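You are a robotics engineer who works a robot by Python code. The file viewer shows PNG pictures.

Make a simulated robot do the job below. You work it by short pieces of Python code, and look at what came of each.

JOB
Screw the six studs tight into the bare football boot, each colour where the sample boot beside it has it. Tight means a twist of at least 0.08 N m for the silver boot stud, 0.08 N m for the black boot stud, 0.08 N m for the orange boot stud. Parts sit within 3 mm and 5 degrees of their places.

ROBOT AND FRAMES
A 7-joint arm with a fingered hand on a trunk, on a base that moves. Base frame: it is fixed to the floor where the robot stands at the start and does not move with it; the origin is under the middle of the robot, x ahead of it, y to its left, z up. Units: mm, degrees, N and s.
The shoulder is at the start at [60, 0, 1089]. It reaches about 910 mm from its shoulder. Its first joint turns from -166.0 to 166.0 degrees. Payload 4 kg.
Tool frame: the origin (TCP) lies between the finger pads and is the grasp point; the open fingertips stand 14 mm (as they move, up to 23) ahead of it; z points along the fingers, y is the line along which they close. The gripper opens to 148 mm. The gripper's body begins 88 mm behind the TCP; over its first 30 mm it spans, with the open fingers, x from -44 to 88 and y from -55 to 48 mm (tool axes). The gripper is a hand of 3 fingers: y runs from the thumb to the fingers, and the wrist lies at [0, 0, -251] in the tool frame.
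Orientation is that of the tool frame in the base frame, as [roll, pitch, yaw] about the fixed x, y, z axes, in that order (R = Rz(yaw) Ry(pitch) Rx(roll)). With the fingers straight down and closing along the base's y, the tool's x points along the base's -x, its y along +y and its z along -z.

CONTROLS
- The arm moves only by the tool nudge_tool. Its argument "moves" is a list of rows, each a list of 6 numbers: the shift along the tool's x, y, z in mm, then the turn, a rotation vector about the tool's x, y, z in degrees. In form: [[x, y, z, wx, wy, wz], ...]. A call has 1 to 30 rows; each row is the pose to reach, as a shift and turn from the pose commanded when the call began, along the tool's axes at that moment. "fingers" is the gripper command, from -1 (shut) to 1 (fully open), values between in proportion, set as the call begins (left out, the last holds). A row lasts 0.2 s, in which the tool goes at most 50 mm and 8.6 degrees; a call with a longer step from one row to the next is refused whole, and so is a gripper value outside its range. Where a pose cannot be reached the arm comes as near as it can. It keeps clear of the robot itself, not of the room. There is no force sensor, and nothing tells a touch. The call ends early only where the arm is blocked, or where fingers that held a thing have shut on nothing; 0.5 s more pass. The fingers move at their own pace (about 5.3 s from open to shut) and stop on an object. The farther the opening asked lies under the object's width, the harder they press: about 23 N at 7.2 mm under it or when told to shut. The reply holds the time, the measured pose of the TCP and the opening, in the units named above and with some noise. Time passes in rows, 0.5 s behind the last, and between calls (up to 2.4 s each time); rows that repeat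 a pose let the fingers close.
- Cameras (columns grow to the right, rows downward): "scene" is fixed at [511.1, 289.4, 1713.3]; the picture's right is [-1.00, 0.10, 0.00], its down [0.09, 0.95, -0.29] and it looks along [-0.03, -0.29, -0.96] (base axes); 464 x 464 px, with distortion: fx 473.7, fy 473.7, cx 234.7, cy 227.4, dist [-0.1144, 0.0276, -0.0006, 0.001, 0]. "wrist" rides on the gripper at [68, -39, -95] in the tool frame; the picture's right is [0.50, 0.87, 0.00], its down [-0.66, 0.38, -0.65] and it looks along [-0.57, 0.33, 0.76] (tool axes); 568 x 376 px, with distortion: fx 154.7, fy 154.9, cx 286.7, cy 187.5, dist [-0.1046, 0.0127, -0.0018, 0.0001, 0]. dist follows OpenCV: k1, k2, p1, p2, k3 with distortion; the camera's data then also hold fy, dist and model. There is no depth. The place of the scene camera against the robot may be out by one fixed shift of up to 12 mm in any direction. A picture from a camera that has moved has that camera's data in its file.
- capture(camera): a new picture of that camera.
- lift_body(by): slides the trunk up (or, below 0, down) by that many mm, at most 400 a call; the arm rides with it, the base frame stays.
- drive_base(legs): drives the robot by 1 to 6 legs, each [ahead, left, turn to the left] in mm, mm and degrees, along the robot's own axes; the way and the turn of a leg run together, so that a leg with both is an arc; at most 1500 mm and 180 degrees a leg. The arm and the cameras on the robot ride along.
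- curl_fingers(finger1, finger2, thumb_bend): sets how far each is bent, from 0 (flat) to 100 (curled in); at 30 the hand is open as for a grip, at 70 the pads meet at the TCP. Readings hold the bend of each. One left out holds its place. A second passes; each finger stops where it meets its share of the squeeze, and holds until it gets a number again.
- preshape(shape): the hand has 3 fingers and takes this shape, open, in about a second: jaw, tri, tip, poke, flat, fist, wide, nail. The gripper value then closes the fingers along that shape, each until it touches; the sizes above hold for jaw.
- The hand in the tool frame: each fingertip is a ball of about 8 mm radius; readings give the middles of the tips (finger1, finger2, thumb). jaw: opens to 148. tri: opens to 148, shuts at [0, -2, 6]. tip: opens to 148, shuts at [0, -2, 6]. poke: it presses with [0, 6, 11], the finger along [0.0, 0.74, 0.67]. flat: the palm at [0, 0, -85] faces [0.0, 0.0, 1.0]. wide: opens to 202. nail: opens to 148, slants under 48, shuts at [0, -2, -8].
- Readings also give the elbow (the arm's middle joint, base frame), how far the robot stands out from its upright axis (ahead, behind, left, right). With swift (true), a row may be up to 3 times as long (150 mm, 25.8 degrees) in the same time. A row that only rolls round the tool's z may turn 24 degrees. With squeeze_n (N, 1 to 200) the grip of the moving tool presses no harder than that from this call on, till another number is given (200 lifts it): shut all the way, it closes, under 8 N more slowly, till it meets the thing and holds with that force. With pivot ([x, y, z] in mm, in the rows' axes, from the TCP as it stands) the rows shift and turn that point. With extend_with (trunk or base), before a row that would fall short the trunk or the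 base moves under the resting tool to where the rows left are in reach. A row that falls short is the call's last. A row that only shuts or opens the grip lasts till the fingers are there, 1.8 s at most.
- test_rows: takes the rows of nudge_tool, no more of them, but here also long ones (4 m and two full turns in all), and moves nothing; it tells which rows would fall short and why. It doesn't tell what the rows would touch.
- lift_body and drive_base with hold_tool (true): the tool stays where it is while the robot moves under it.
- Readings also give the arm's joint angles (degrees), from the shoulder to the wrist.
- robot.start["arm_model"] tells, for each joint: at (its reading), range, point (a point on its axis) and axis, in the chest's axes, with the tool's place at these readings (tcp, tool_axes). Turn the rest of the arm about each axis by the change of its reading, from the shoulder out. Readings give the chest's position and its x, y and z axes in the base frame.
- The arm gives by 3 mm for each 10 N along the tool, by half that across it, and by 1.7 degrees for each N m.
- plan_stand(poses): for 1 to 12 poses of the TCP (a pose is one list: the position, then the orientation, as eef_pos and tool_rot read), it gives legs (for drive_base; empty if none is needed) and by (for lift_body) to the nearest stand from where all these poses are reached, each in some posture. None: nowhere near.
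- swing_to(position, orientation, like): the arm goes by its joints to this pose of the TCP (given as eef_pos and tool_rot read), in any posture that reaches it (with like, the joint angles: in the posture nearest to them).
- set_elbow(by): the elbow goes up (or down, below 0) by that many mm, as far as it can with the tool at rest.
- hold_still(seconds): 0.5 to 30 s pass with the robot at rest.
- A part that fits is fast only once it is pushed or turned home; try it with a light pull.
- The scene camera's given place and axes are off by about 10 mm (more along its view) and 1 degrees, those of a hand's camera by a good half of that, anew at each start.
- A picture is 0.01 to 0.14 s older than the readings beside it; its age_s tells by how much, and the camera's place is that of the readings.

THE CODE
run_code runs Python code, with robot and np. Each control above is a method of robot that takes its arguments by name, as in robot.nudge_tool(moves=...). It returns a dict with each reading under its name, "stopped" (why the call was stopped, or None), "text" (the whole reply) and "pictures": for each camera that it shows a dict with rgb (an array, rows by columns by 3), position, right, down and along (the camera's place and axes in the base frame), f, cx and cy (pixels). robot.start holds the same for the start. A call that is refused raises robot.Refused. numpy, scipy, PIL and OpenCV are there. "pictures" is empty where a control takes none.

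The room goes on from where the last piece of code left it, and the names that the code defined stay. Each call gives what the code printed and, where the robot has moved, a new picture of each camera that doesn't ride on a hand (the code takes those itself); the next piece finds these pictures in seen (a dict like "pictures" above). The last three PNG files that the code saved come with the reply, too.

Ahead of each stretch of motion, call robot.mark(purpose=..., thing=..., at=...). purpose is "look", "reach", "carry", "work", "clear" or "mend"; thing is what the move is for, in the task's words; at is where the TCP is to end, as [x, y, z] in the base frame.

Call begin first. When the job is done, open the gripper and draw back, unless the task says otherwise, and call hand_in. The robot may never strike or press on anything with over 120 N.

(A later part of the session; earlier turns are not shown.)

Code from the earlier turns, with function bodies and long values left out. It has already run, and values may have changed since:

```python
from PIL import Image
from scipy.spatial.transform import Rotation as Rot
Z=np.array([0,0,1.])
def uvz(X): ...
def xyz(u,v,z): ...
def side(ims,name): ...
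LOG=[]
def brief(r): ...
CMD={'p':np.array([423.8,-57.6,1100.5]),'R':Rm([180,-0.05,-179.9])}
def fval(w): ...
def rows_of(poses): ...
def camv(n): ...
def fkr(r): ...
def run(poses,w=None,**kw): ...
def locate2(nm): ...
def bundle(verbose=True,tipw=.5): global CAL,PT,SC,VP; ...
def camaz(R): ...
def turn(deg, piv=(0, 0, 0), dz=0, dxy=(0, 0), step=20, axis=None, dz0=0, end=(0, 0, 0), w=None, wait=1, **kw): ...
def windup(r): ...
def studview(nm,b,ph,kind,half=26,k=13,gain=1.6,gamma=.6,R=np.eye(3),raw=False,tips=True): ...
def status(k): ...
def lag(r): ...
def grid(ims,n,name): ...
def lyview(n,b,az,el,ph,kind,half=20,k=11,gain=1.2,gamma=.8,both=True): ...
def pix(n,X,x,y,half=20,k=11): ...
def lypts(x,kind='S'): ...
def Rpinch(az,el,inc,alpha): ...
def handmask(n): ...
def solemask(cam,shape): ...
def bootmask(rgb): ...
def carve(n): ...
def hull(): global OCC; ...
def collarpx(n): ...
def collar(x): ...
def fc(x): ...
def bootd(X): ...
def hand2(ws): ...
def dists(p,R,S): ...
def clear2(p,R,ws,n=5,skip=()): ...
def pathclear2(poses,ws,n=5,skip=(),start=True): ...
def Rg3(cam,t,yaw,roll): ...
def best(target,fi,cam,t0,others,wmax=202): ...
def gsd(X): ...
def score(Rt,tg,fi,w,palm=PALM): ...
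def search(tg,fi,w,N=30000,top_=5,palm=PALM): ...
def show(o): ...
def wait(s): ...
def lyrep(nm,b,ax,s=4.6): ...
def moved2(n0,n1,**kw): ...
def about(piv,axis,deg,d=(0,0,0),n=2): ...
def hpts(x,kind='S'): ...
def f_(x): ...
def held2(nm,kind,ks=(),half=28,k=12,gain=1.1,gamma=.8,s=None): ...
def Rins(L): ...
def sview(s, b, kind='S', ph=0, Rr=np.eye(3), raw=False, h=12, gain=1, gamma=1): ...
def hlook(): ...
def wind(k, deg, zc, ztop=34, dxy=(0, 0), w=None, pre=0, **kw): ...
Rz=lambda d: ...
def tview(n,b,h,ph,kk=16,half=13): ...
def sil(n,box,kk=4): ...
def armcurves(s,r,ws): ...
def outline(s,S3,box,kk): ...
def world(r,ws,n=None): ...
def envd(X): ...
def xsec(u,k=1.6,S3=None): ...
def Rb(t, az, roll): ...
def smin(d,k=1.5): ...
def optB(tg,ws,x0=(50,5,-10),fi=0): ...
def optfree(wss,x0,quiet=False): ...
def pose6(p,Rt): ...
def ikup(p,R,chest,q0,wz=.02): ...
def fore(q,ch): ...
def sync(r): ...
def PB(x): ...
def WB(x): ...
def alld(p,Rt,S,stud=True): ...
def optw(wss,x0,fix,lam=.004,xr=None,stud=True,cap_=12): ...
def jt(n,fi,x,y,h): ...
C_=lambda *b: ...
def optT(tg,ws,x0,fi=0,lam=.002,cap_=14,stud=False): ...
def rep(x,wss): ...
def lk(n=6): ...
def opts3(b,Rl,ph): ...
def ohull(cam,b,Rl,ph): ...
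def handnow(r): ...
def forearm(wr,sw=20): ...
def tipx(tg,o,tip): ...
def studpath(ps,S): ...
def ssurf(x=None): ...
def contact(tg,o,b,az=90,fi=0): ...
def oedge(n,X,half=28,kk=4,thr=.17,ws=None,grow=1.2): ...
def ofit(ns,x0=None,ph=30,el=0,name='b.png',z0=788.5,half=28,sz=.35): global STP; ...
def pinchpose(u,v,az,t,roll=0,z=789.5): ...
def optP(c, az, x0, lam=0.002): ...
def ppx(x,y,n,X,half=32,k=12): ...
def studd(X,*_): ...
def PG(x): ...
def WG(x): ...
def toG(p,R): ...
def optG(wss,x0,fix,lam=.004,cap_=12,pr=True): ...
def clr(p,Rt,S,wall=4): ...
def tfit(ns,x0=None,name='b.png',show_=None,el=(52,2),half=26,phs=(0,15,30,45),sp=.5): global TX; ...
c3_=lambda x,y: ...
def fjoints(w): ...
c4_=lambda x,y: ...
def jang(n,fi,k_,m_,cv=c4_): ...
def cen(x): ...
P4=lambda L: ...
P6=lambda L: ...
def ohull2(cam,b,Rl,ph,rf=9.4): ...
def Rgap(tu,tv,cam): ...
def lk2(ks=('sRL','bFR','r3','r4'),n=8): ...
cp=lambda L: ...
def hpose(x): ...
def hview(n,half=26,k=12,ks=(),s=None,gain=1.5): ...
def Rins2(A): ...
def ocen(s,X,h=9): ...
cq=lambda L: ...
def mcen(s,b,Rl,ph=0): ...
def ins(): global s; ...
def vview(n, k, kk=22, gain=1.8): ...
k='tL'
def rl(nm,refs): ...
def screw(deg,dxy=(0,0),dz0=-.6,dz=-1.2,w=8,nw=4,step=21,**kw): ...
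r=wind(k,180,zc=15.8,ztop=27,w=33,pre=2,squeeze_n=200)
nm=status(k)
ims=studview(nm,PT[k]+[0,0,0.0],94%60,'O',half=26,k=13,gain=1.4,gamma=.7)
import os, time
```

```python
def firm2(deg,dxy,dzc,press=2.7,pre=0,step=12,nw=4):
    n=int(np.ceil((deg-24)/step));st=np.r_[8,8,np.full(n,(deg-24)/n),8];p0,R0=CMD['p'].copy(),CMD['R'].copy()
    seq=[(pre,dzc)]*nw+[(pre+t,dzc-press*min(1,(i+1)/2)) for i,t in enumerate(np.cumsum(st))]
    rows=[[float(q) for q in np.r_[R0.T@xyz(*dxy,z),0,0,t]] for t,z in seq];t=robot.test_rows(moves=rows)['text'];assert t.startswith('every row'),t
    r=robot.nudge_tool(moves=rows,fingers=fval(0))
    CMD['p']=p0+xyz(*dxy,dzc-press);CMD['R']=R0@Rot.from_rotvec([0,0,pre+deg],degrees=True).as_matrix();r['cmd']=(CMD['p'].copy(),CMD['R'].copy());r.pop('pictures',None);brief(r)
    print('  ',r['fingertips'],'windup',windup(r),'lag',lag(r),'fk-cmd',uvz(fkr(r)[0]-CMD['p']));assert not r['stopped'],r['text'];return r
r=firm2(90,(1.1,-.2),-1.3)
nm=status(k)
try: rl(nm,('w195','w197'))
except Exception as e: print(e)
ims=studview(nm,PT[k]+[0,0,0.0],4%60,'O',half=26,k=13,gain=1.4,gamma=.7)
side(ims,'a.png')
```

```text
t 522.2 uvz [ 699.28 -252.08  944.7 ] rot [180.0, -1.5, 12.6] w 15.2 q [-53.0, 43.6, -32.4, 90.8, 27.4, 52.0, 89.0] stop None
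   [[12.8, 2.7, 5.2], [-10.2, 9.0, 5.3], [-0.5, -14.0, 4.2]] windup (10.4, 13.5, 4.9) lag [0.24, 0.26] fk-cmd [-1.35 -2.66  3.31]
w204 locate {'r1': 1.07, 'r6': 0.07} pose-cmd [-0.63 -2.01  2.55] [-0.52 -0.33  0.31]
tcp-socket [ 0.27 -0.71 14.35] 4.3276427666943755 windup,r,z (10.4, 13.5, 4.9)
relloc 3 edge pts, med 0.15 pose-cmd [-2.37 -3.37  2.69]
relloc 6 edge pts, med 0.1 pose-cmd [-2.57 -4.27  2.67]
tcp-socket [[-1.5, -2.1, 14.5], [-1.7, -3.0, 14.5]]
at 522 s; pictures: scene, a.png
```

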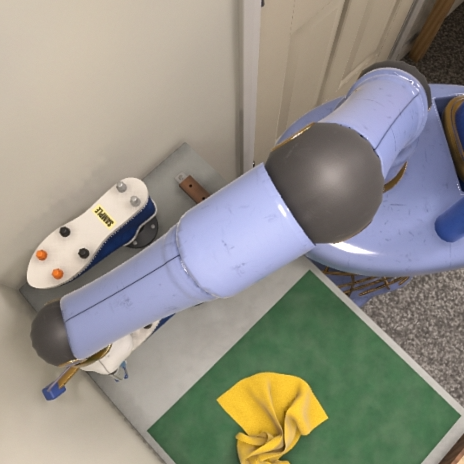

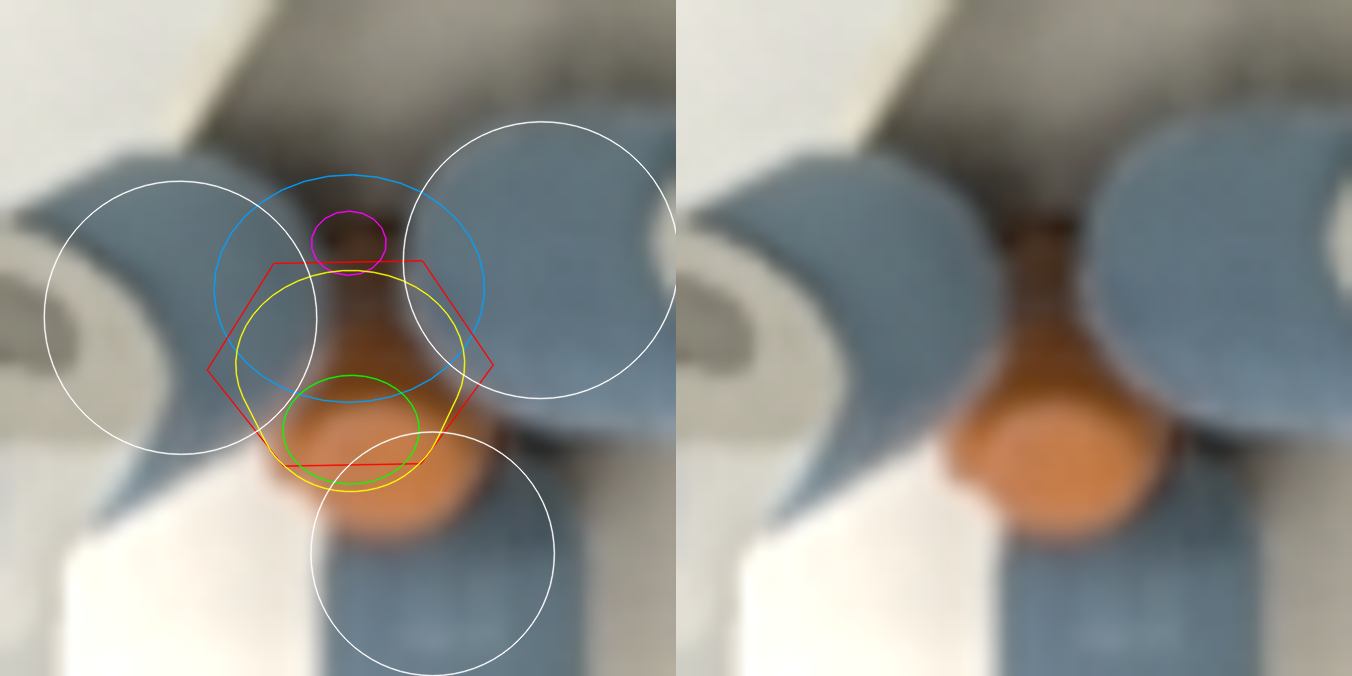

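```python
r=turn(36,step=8.4,dz0=-.3)
print(windup(r),lag(r))
nm=status(k)
ims=studview(nm,PT[k]+[0,0,0.0],4%60,'O',half=26,k=13,gain=1.4,gamma=.7)
side(ims,'a.png')
```

```text
t 523.7 uvz [ 698.3  -255.25  945.1 ] rot [-179.0, -1.1, -23.6] w 16.3 q [-58.0, 46.7, -41.3, 90.3, 35.4, 55.2, 119.6] stop None
   fk-cmd [-0.01 -7.28  4.05] [-0.51 -0.15 -0.06] tips [[5.9, 3.2, 2.2], [-10.5, 10.8, 5.4], [-0.1, -12.1, 2.4]] [72.0, 67.0, 66.0]
(7.7, 11.4, 3.3) [-0.05, 0.06]
w205 no fixed holes seen
tcp-socket [ 1.14 -5.08 15.25] 328.0135412233548 windup,r,z (7.7, 11.4, 3.3)
at 524 s; pictures: scene, a.png
```

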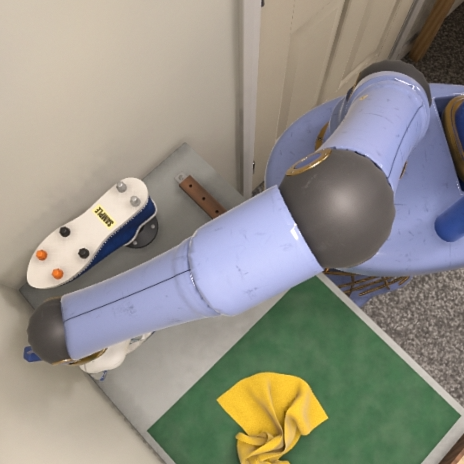

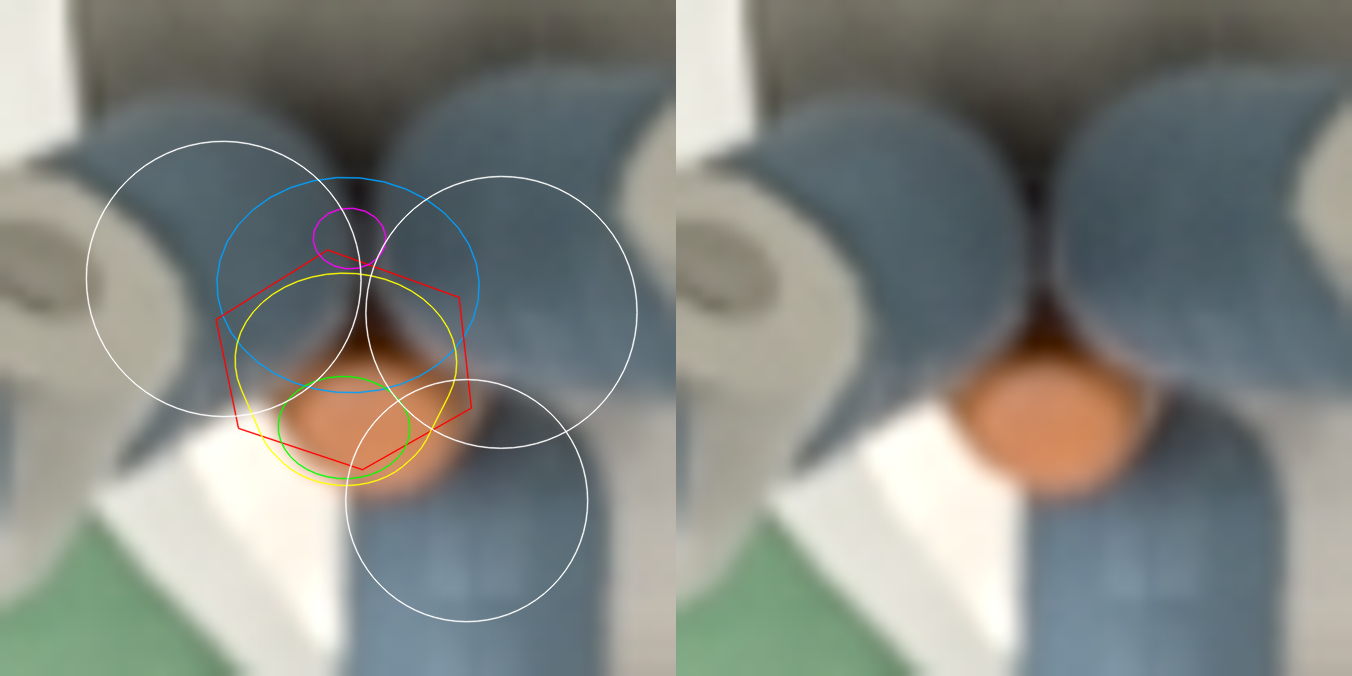

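```python
def wind2(k,deg,zc,ztop=24,dxy=(0,0),w=36,z1=16):
    p0,R0=CMD['p'].copy(),CMD['R'].copy();z0=p0[2]-PT[k][2]
    seq=[(0,z1,0),(0,z1,0),(0,z1+.5*(ztop-z1),0),(8,ztop,0)]
    n=int(np.ceil((deg-20)/23.9));seq+=[(8+(deg-20)*(i+1)/n,ztop,0) for i in range(n)]
    seq+=[(deg-4,zc+.7*(ztop-zc),.6),(deg,zc+.3*(ztop-zc),1),(deg,zc,1)]
    rows=[[float(t) for t in np.r_[R0.T@xyz(dxy[0]*g,dxy[1]*g,z-z0),0,0,-t_]] for t_,z,g in seq]
    t=robot.test_rows(moves=rows)['text'];assert t.startswith('every row'),t
    r=robot.nudge_tool(moves=rows,fingers=fval(w))
    CMD['p']=p0+xyz(*dxy,zc-z0);CMD['R']=R0@Rot.from_rotvec([0,0,-deg],degrees=True).as_matrix();r['cmd']=(CMD['p'].copy(),CMD['R'].copy());r.pop('pictures',None);brief(r);print('  ',r['fingertips'],'fk-cmd',uvz(fkr(r)[0]-CMD['p']))
    assert not r['stopped'],r['text'];return r
r=wind2(k,124,15.6)
nm=status(k)
try: rl(nm,('w203',))
except Exception as e: print(e)
ims=studview(nm,PT[k],32,'O',half=26,k=12,gain=1.4,gamma=.7)
side([ims[1],tview(nm,PT[k],7,32,kk=24),tview('w203',PT[k],7,34,kk=24)],'a.png')
```

```text
t 526.7 uvz [ 699.33 -249.44  945.5 ] rot [178.8, -0.5, 100.3] w 37.6 q [-40.2, 39.9, -13.2, 90.7, 11.1, 49.2, 12.9] stop None
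   [[23.9, 13.2, 5.8], [-22.8, 13.1, 5.9], [0.2, -25.1, 5.4]] fk-cmd [ 0.18 -0.27  0.54]
w206 no fixed holes seen
tcp-socket [ 0.95  1.37 15.87] 91.97259107816006 windup,r,z (0.2, 26.2, 5.7)
relloc 37 edge pts, med 0.12 pose-cmd [-0.19  0.17  0.71]
tcp-socket [[0.7, 1.5, 16.3]]
at 527 s; pictures: scene, a.png
```

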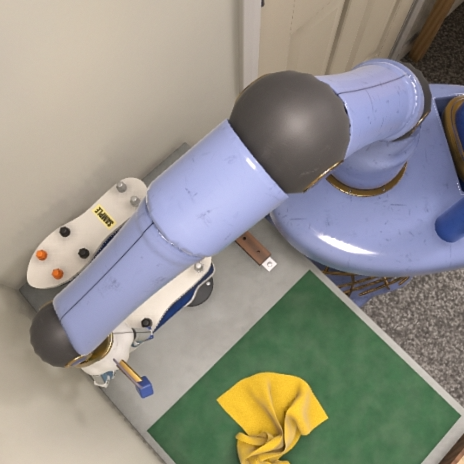

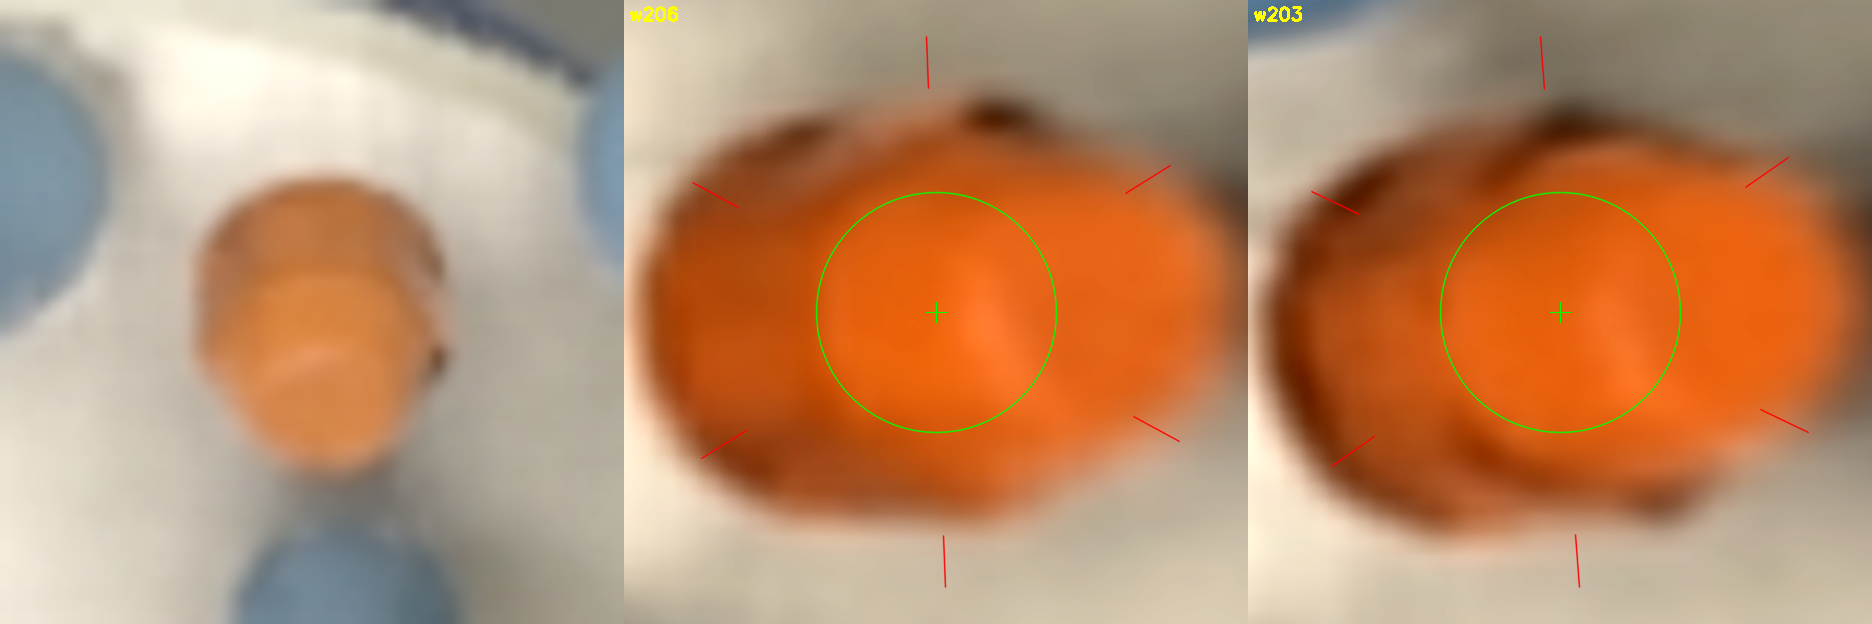

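```python
r=firm2(56,(-.5,-.9),-1.8)
nm=status(k)
ims=studview(nm,PT[k],30,'O',half=26,k=13,gain=1.4,gamma=.7)
side(ims,'a.png')
```

```text
t 529.2 uvz [ 696.61 -249.97  943.6 ] rot [179.7, -1.2, 44.4] w 15.6 q [-48.4, 42.1, -25.5, 90.8, 21.9, 50.9, 60.9] stop None
   [[14.0, -0.7, 3.3], [-5.6, 12.3, 4.0], [-0.2, -12.8, 4.4]] windup (23.9, 13.1, 3.9) lag [0.11, 0.05] fk-cmd [-1.12 -0.26  2.52]
w207 no fixed holes seen
tcp-socket [-0.95  0.4  13.49] 36.10959848762633 windup,r,z (23.9, 13.1, 3.9)
at 529 s; pictures: scene, a.png
```

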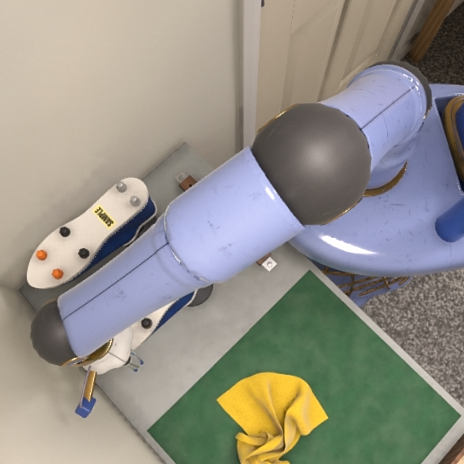

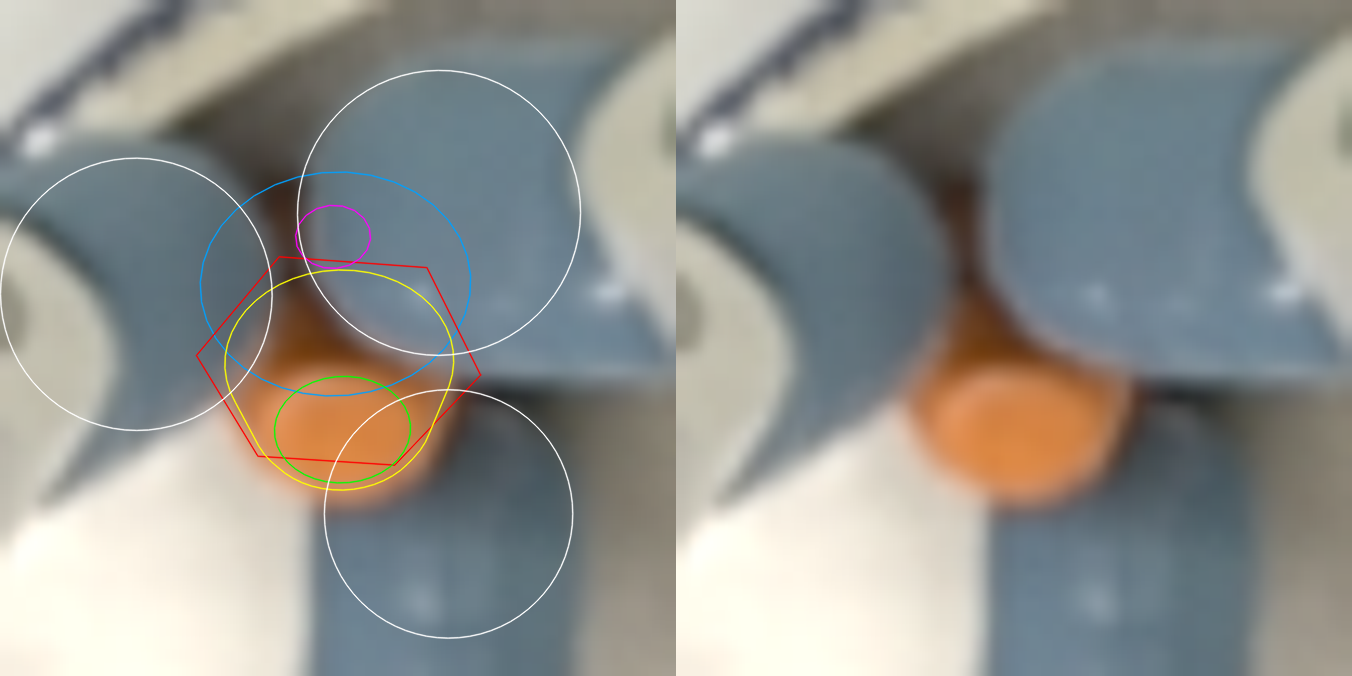

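```python
r=turn(12,step=6,dz0=-.5)
print(windup(r),lag(r))
nm=status(k)
ims=studview(nm,PT[k],30,'O',half=26,k=13,gain=1.4,gamma=.7)
side(ims,'a.png')
for i,r_ in enumerate(LOG):
    if 'cmd' not in r_ or 'fingertips' not in r_: continue
    p_,R_=r_['cmd']
    kk_=min(['hR','hL','mR','mL','tR','tL'],key=lambda q:np.linalg.norm(PT[q][:2]-p_[:2]))
    if np.linalg.norm(PT[kk_]-p_)<20 and 9<windup(r_)[0]<55: print(i,kk_,round(camaz(R_)),round(p_[2]-PT[kk_][2],1),windup(r_),lag(r_),r_['fingertips'])
```

```text
t 530.1 uvz [ 699.95 -251.71  945.3 ] rot [179.9, -1.9, 32.6] w 15.3 q [-50.1, 42.5, -28.2, 90.9, 24.3, 50.8, 71.0] stop None
   fk-cmd [ 1.92 -1.94  4.15] [-0.33 -0.65  0.22] tips [[10.1, -0.2, 1.2], [-7.1, 12.1, 4.6], [-0.6, -13.1, 5.1]] [71.0, 68.0, 66.0]
(20.9, 12.3, 3.6) [0.23, 0.25]
w208 locate {'r6': 0.02} pose-cmd [ 1.89 -1.29  3.9 ] [-0.33 -0.58  0.21]
tcp-socket [ 2.29 -0.89 14.5 ] 24.222889665339476 windup,r,z (20.9, 12.3, 3.6)
29 hR 243 16.5 (11.9, 17.0, 8.5) [0.15, -0.05] [[20.0, 1.4, 10.2], [-15.4, 10.3, 8.4], [-0.5, -12.7, 6.8]]
41 hR 307 15.1 (13.6, 10.8, 4.3) [0.2, 0.25] [[11.1, 1.2, 3.9], [-8.0, 8.4, 4.3], [0.2, -9.9, 4.7]]
48 hR 23 12.0 (14.0, 12.9, 4.9) [0.18, 0.35] [[13.4, 2.4, 5.2], [-8.5, 9.3, 4.4], [-0.9, -12.7, 5.1]]
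49 hR 7 12.0 (11.9, 12.8, 4.3) [0.45, 0.45] [[11.6, 2.0, 4.2], [-10.4, 9.4, 3.5], [-0.9, -12.7, 5.1]]
52 hR 39 12.0 (25.8, 12.3, 3.0) [0.25, 0.35] [[10.8, -3.0, 1.3], [-6.6, 12.2, 3.8], [-0.1, -12.7, 3.9]]
71 mR 1 12.3 (39.8, 10.8, 3.3) [-0.09, 0.05] [[12.5, -5.1, 5.0], [8.5, 7.2, -0.3], [0.7, -18.3, 5.1]]
75 mR 31 11.0 (20.4, 15.3, 4.7) [0.22, 0.26] [[13.7, 1.3, 3.5], [-8.3, 16.3, 5.1], [0.2, -14.5, 5.4]]
76 mR 31 16.0 (12.3, 19.6, 5.0) [0.14, 0.16] [[17.4, 4.9, 3.5], [-12.7, 16.9, 6.5], [0.4, -20.0, 5.0]]
80 mR 352 11.9 (36.4, 11.0, 0.1) [0.15, 0.16] [[12.3, -3.9, 0.9], [-2.3, 12.3, 0.4], [-0.1, -9.1, -1.1]]
106 tR 58 12.3 (17.4, 13.2, 5.1) [-0.01, 0.05] [[13.9, 1.6, 5.2], [-7.1, 10.9, 5.4], [-0.3, -13.2, 4.8]]
111 tR 26 11.7 (30.3, 11.7, 2.2) [0.55, 0.55] [[14.5, -2.6, 3.2], [-4.2, 11.9, 2.1], [0.1, -9.1, 1.3]]
115 tR 36 11.3 (27.1, 10.6, 3.5) [0.37, 0.25] [[12.0, -1.7, 3.7], [-4.8, 10.9, 4.6], [0.2, -8.7, 2.2]]
139 mL 14 11.3 (13.9, 12.9, 4.9) [0.22, 0.15] [[12.7, 3.1, 5.2], [-7.4, 10.9, 5.0], [0.2, -13.0, 4.6]]
140 mL 334 11.3 (14.5, 12.8, 4.4) [0.38, 0.35] [[10.5, 2.2, 3.9], [-7.9, 11.8, 4.9], [0.2, -13.9, 4.3]]
144 mL 336 11.4 (24.0, 12.5, 3.6) [0.13, 0.25] [[10.4, -0.7, 2.3], [-6.5, 13.1, 3.4], [-0.8, -12.8, 5.2]]
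175 hL 340 11.7 (19.8, 13.6, 4.1) [1.05, 0.95] [[20.8, 1.6, 5.3], [-1.8, 6.1, 1.5], [-0.4, -14.8, 5.6]]
182 hL 242 12.1 (30.0, 11.4, 3.6) [0.43, 0.45] [[12.6, -2.9, 3.9], [-4.3, 11.4, 4.1], [-0.3, -10.3, 2.7]]
256 tL 4 11.8 (10.4, 13.5, 4.9) [0.24, 0.26] [[12.8, 2.7, 5.2], [-10.2, 9.0, 5.3], [-0.5, -14.0, 4.2]]
259 tL 36 11.1 (23.9, 13.1, 3.9) [0.11, 0.05] [[14.0, -0.7, 3.3], [-5.6, 12.3, 4.0], [-0.2, -12.8, 4.4]]
260 tL 24 10.6 (20.9, 12.3, 3.6) [0.23, 0.25] [[10.1, -0.2, 1.2], [-7.1, 12.1, 4.6], [-0.6, -13.1, 5.1]]
at 530 s; pictures: scene, a.png
```

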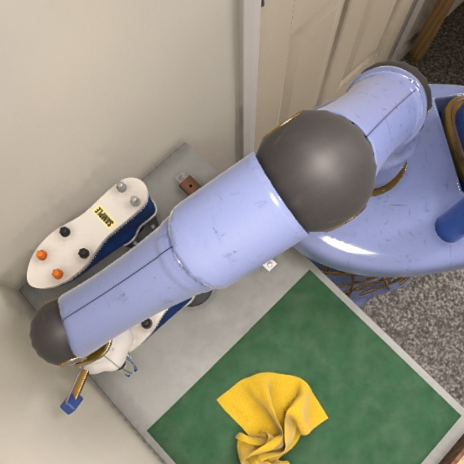

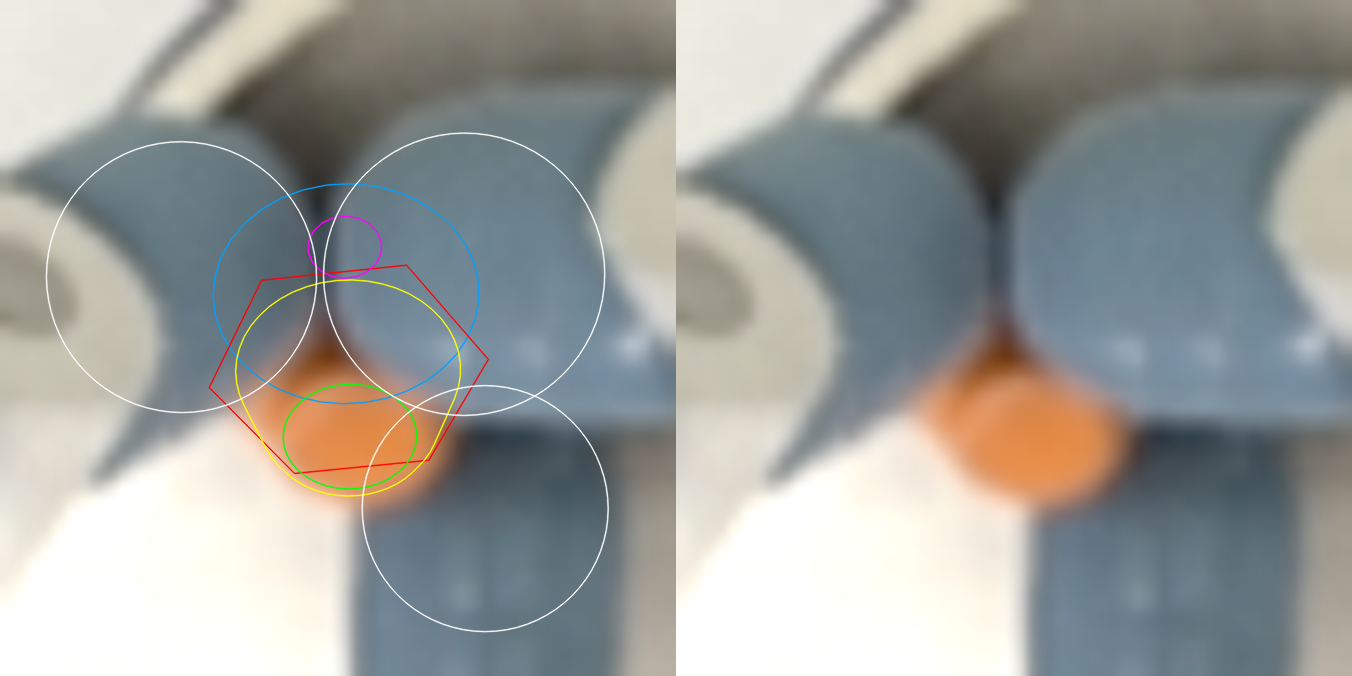

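```python
p0=CMD['p'].copy();z0=p0[2]-PT[k][2]
r=run([(p0+Z*(z-z0),CMD['R'].copy()) for z in (15.5,16,19,21)],w=38)
nm=status(k)
try: rl(nm,('w203','w206'))
except Exception as e: print(e)
ims=studview(nm,PT[k],24,'O',half=26,k=12,gain=1.4,gamma=.7)
side([ims[0],ims[1],tview(nm,PT[k],7,24,kk=24)],'a.png')
```

```text
t 531.4 uvz [ 698.16 -252.21  952.2 ] rot [179.8, -1.5, 32.2] w 38.8 q [-50.3, 41.9, -28.5, 90.7, 23.7, 52.0, 71.7] stop None
   meas-cmd [-0.4  -1.46  0.84] fk-cmd [-0.6  -2.34  0.28] [-0.35 -0.2  -0.08] tips [[23.5, 12.7, 5.0], [-22.9, 13.8, 5.3], [0.4, -26.0, 5.6]] chest [199.8, -32.0, 1138.8]
w209 locate {'r6': 0.01} pose-cmd [-0.11 -1.63  0.08] [-0.35 -0.23 -0.13]
tcp-socket [ 0.29 -1.23 21.08] 23.88835093215038 windup,r,z (0.6, 26.5, 5.3)
relloc 12 edge pts, med 0.17 pose-cmd [-3.65  1.23  1.93]
relloc 17 edge pts, med 0.1 pose-cmd [-4.53  1.82  2.63]
tcp-socket [[-3.2, 1.6, 22.9], [-4.1, 2.2, 23.6]]
at 531 s; pictures: scene, a.png
```

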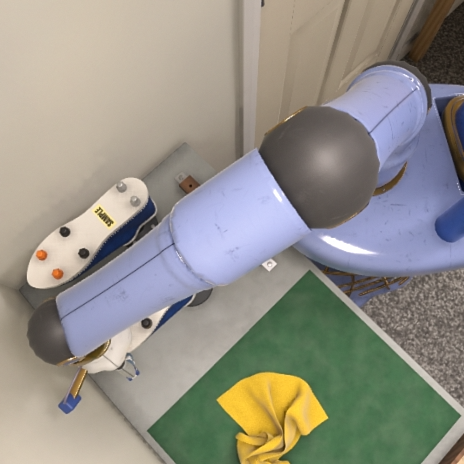

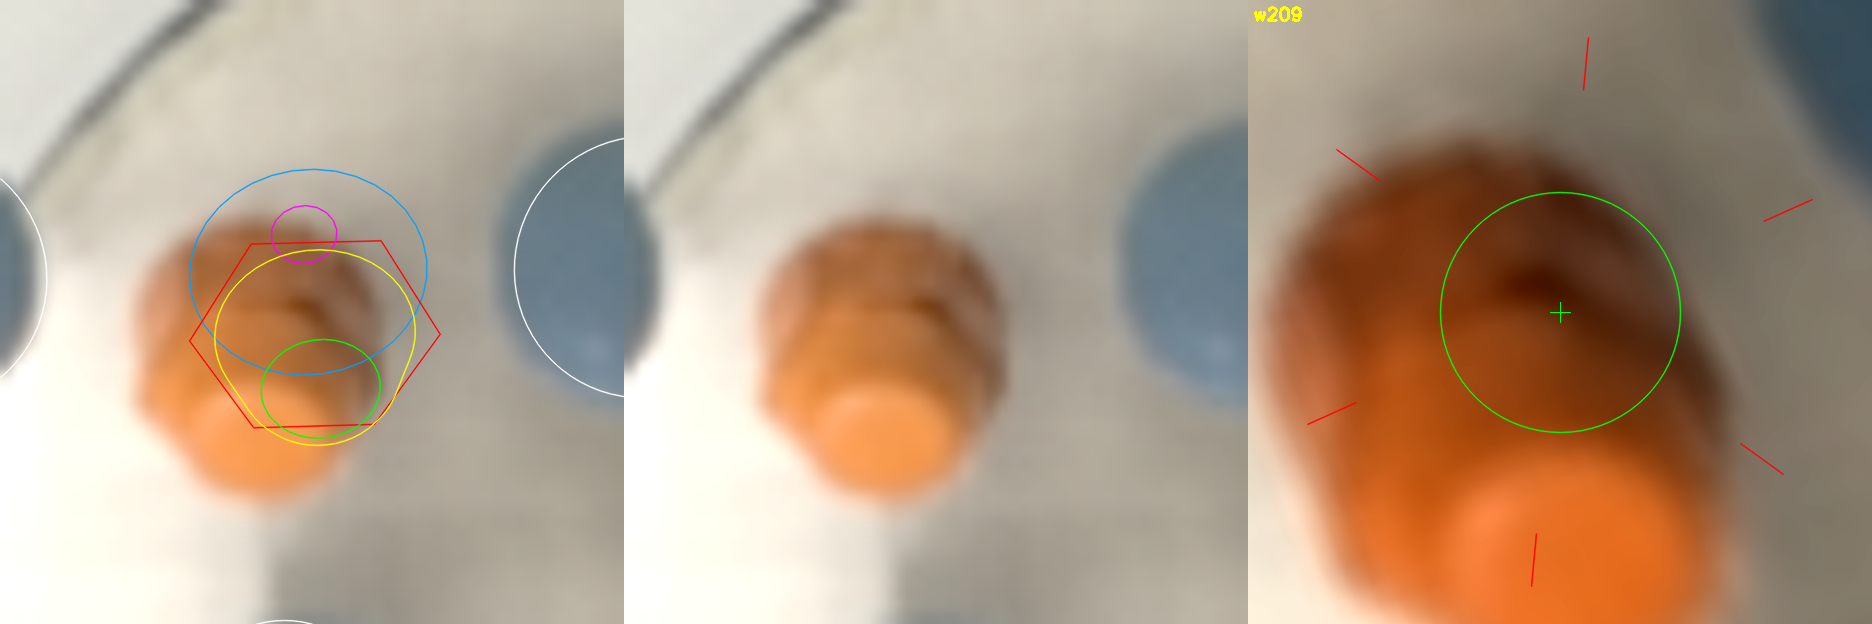

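```python
locate2(nm)
Image.fromarray(np.clip(camv(nm)['rgb'],0,255).astype(np.uint8)).resize((1704,1128),Image.BICUBIC).save('a.png')
ims=[]
for n_,kk_ in (('w206','tL'),('w206','tR'),(nm,'tL'),(nm,'tR')):
    ims.append(studview(n_,PT[kk_],30,'O',half=18,k=13,gain=1.4,gamma=.7,tips=False))
W=sum(i[0].width for i in ims);o=Image.new('RGB',(W,2*ims[0][0].height));x=0
for i in ims:o.paste(i[0],(x,0));o.paste(i[1],(x,i[0].height));x+=i[0].width
o.save('b.png')
```

```text
locate {'r6': 0.01} pose-cmd [-0.11 -1.63  0.08] [-0.35 -0.23 -0.13]
at 531 s; pictures: a.png, b.png
```

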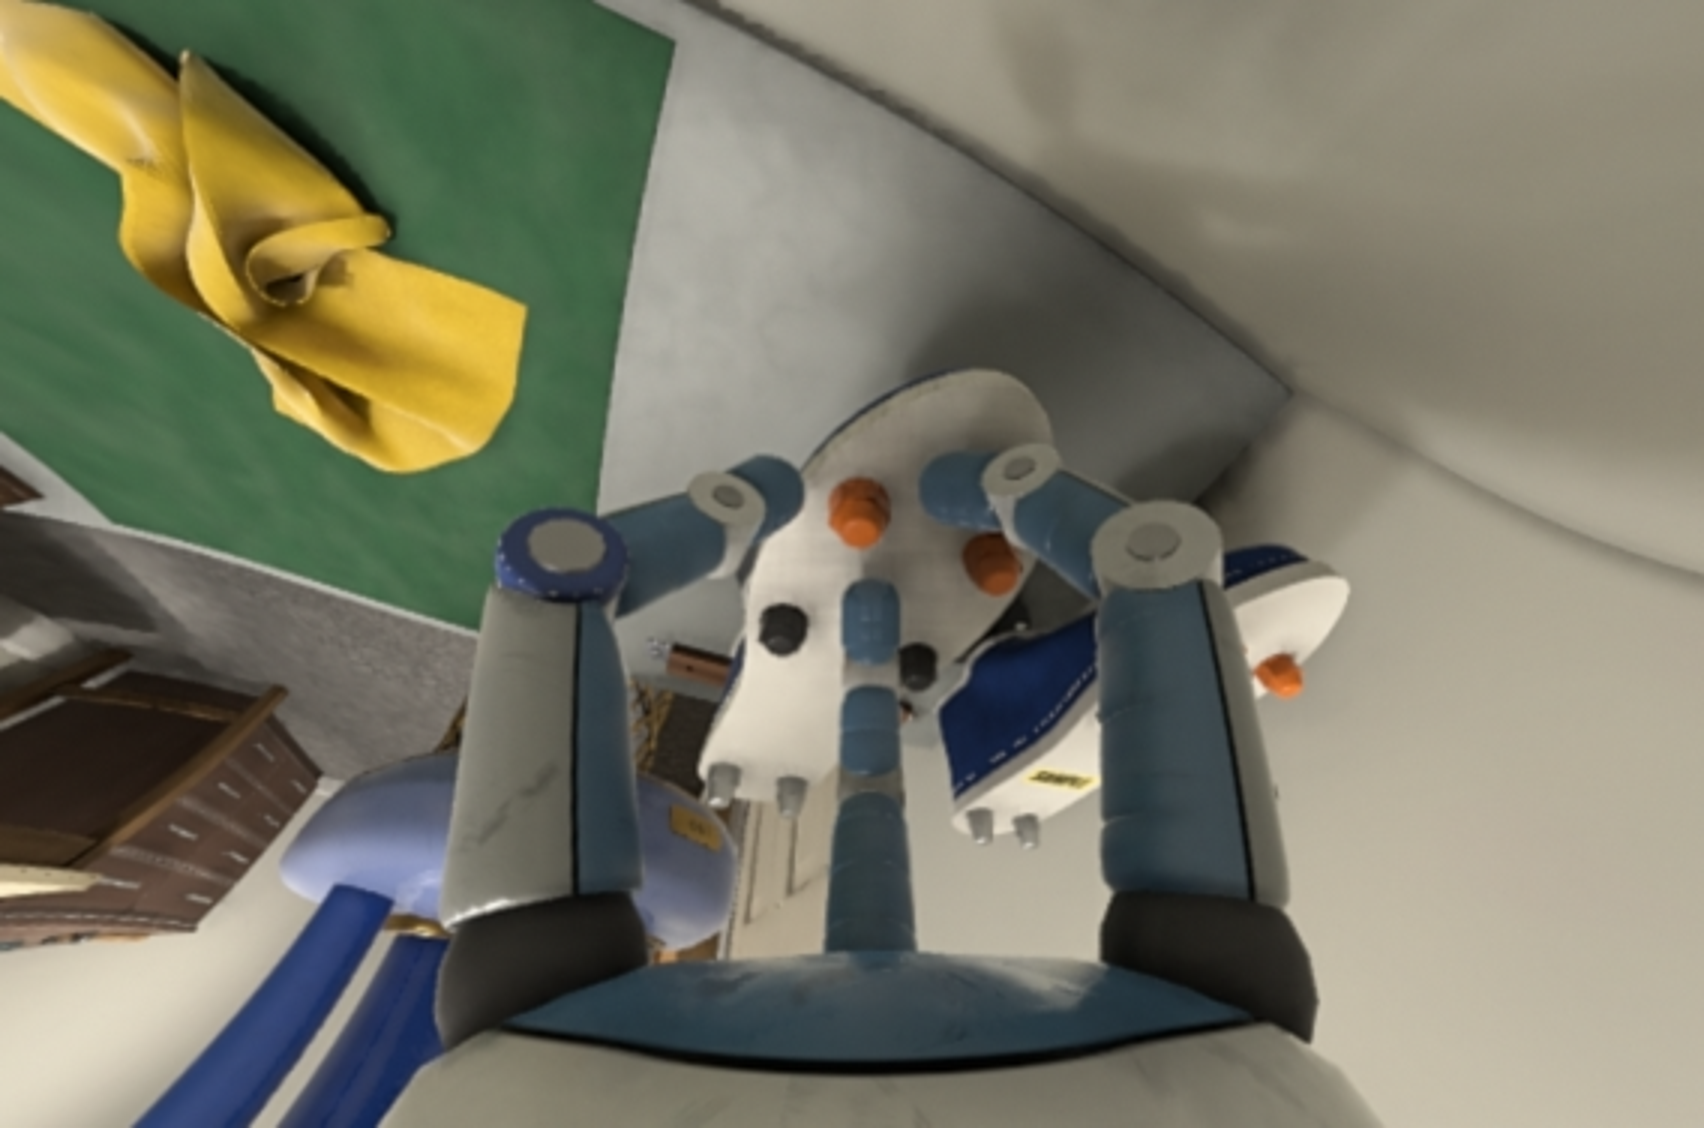

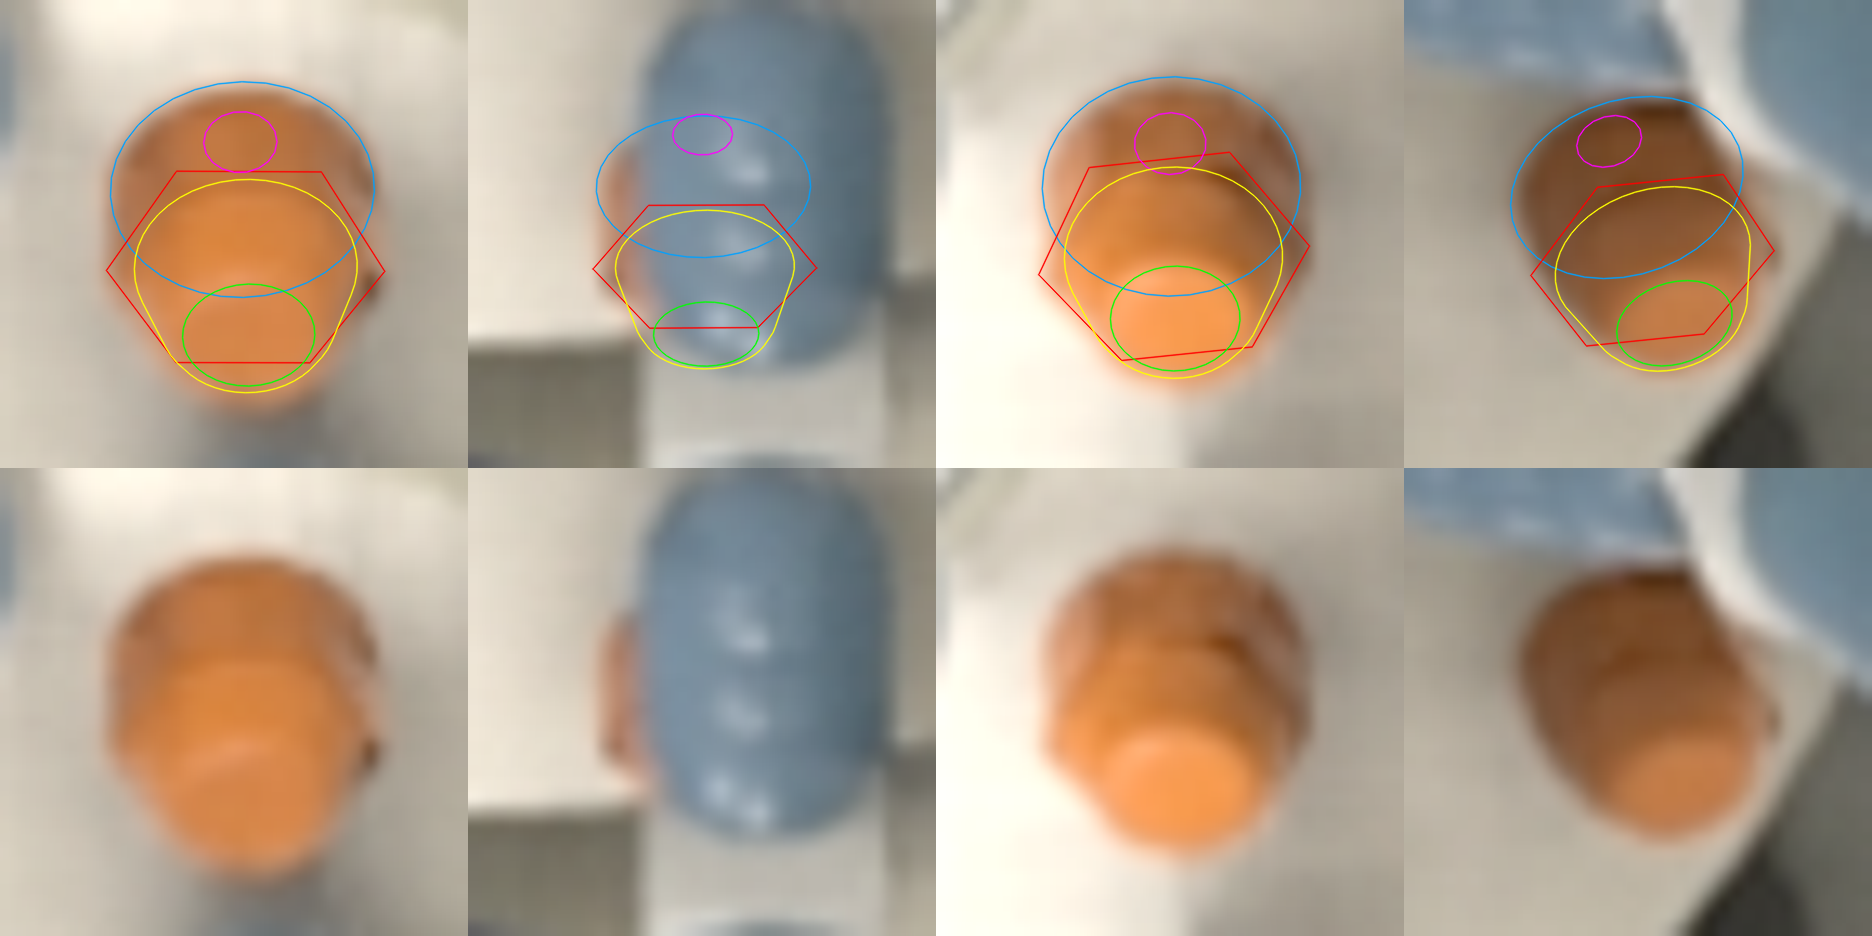

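```python
p0,R0=CMD['p'].copy(),CMD['R'].copy()
pe=xyz(500,-90,1090);c1=p0+Z*130;
n=13;ss=(1-np.cos(np.pi*np.arange(1,n+1)/n))/2;ss=.25*np.arange(1,n+1)/n+.75*ss
poses=[((1-s)**2*p0+2*s*(1-s)*c1+s*s*pe,R0@Rot.from_rotvec([0,0,-60*s],degrees=True).as_matrix()) for s in ss]
print([uvz(p).round(0).tolist() for p,_ in poses]);print(np.linalg.norm(np.diff([p0]+[p for p,_ in poses],axis=0),axis=1).round(0))
print(robot.test_rows(moves=rows_of(poses))['text'])
```

```text
(poses, ws, n=5, skip=(), start=True)
[[698.0, -251.0, 959.0], [697.0, -250.0, 972.0], [694.0, -247.0, 988.0], [687.0, -242.0, 1007.0], [676.0, -232.0, 1025.0], [659.0, -219.0, 1043.0], [637.0, -201.0, 1058.0], [612.0, -180.0, 1070.0], [584.0, -158.0, 1079.0], [556.0, -135.0, 1085.0], [531.0, -115.0, 1088.0], [512.0, -100.0, 1089.0], [500.0, -90.0, 1090.0]]
[ 8. 13. 17. 20. 24. 28. 32. 35. 37. 36. 32. 25. 15.]
every row is in reach
fingertips at the last pose, as now bent (base frame): [[459.0, 263.0, 1084.0], [462.0, 217.0, 1082.0], [421.0, 238.0, 1082.0]]
at 531 s; pictures: scene
```

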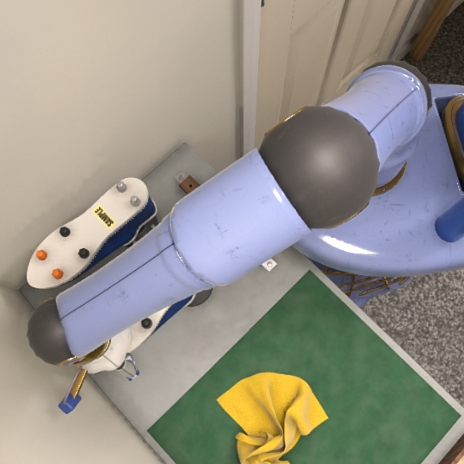

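```python
robot.mark(purpose="clear",thing="bare football boot",at=[float(x) for x in pe])
r=run(poses,fingers=1)
nm=status(k)
Image.fromarray(np.clip(camv(nm)['rgb'],0,255).astype(np.uint8)).resize((1704,1128),Image.BICUBIC).save('a.png')
sc=np.mean([robot.capture(camera='scene')['pictures']['scene']['rgb'].astype(float) for _ in range(3)],0).astype(np.uint8)
st=robot.start['pictures']['scene']['rgb']
side([Image.fromarray(np.asarray(i,np.uint8)[150:464,0:340]).resize((952,879),Image.BICUBIC) for i in (st,sc)],'b.png')
print(robot.capture(camera='wrist')['text'][:600])
```

```text
t 534.9 uvz [ 499.97  -91.07 1087.3 ] rot [178.9, -0.9, 92.0] w 147.5 q [-70.8, -1.4, -15.6, 122.6, -0.9, 57.4, 54.1] stop None
   meas-cmd [-0.03 -1.07 -2.7 ] fk-cmd [ 0.13 -1.28 -1.24] [ 0.05 -0.2  -0.44] tips [[71.3, 40.4, 6.2], [-70.5, 40.4, 5.9], [0.3, -82.1, 5.1]] chest [199.7, -31.9, 1138.4]
w210 locate {'r1': 1.05, 'r2': 0.22, 'r3': 0.26, 'r4': 0.04, 'r5': 0.1, 'r6': 0.08} pose-cmd [ 0.15 -0.89 -1.89] [ 0.07 -0.25 -0.2 ]
tcp-socket [-198.01  160.27  157.75] 83.79819651341538 windup,r,z (0.0, 81.8, 5.7)
taken
at 535 s; pictures: scene, a.png, b.png
```

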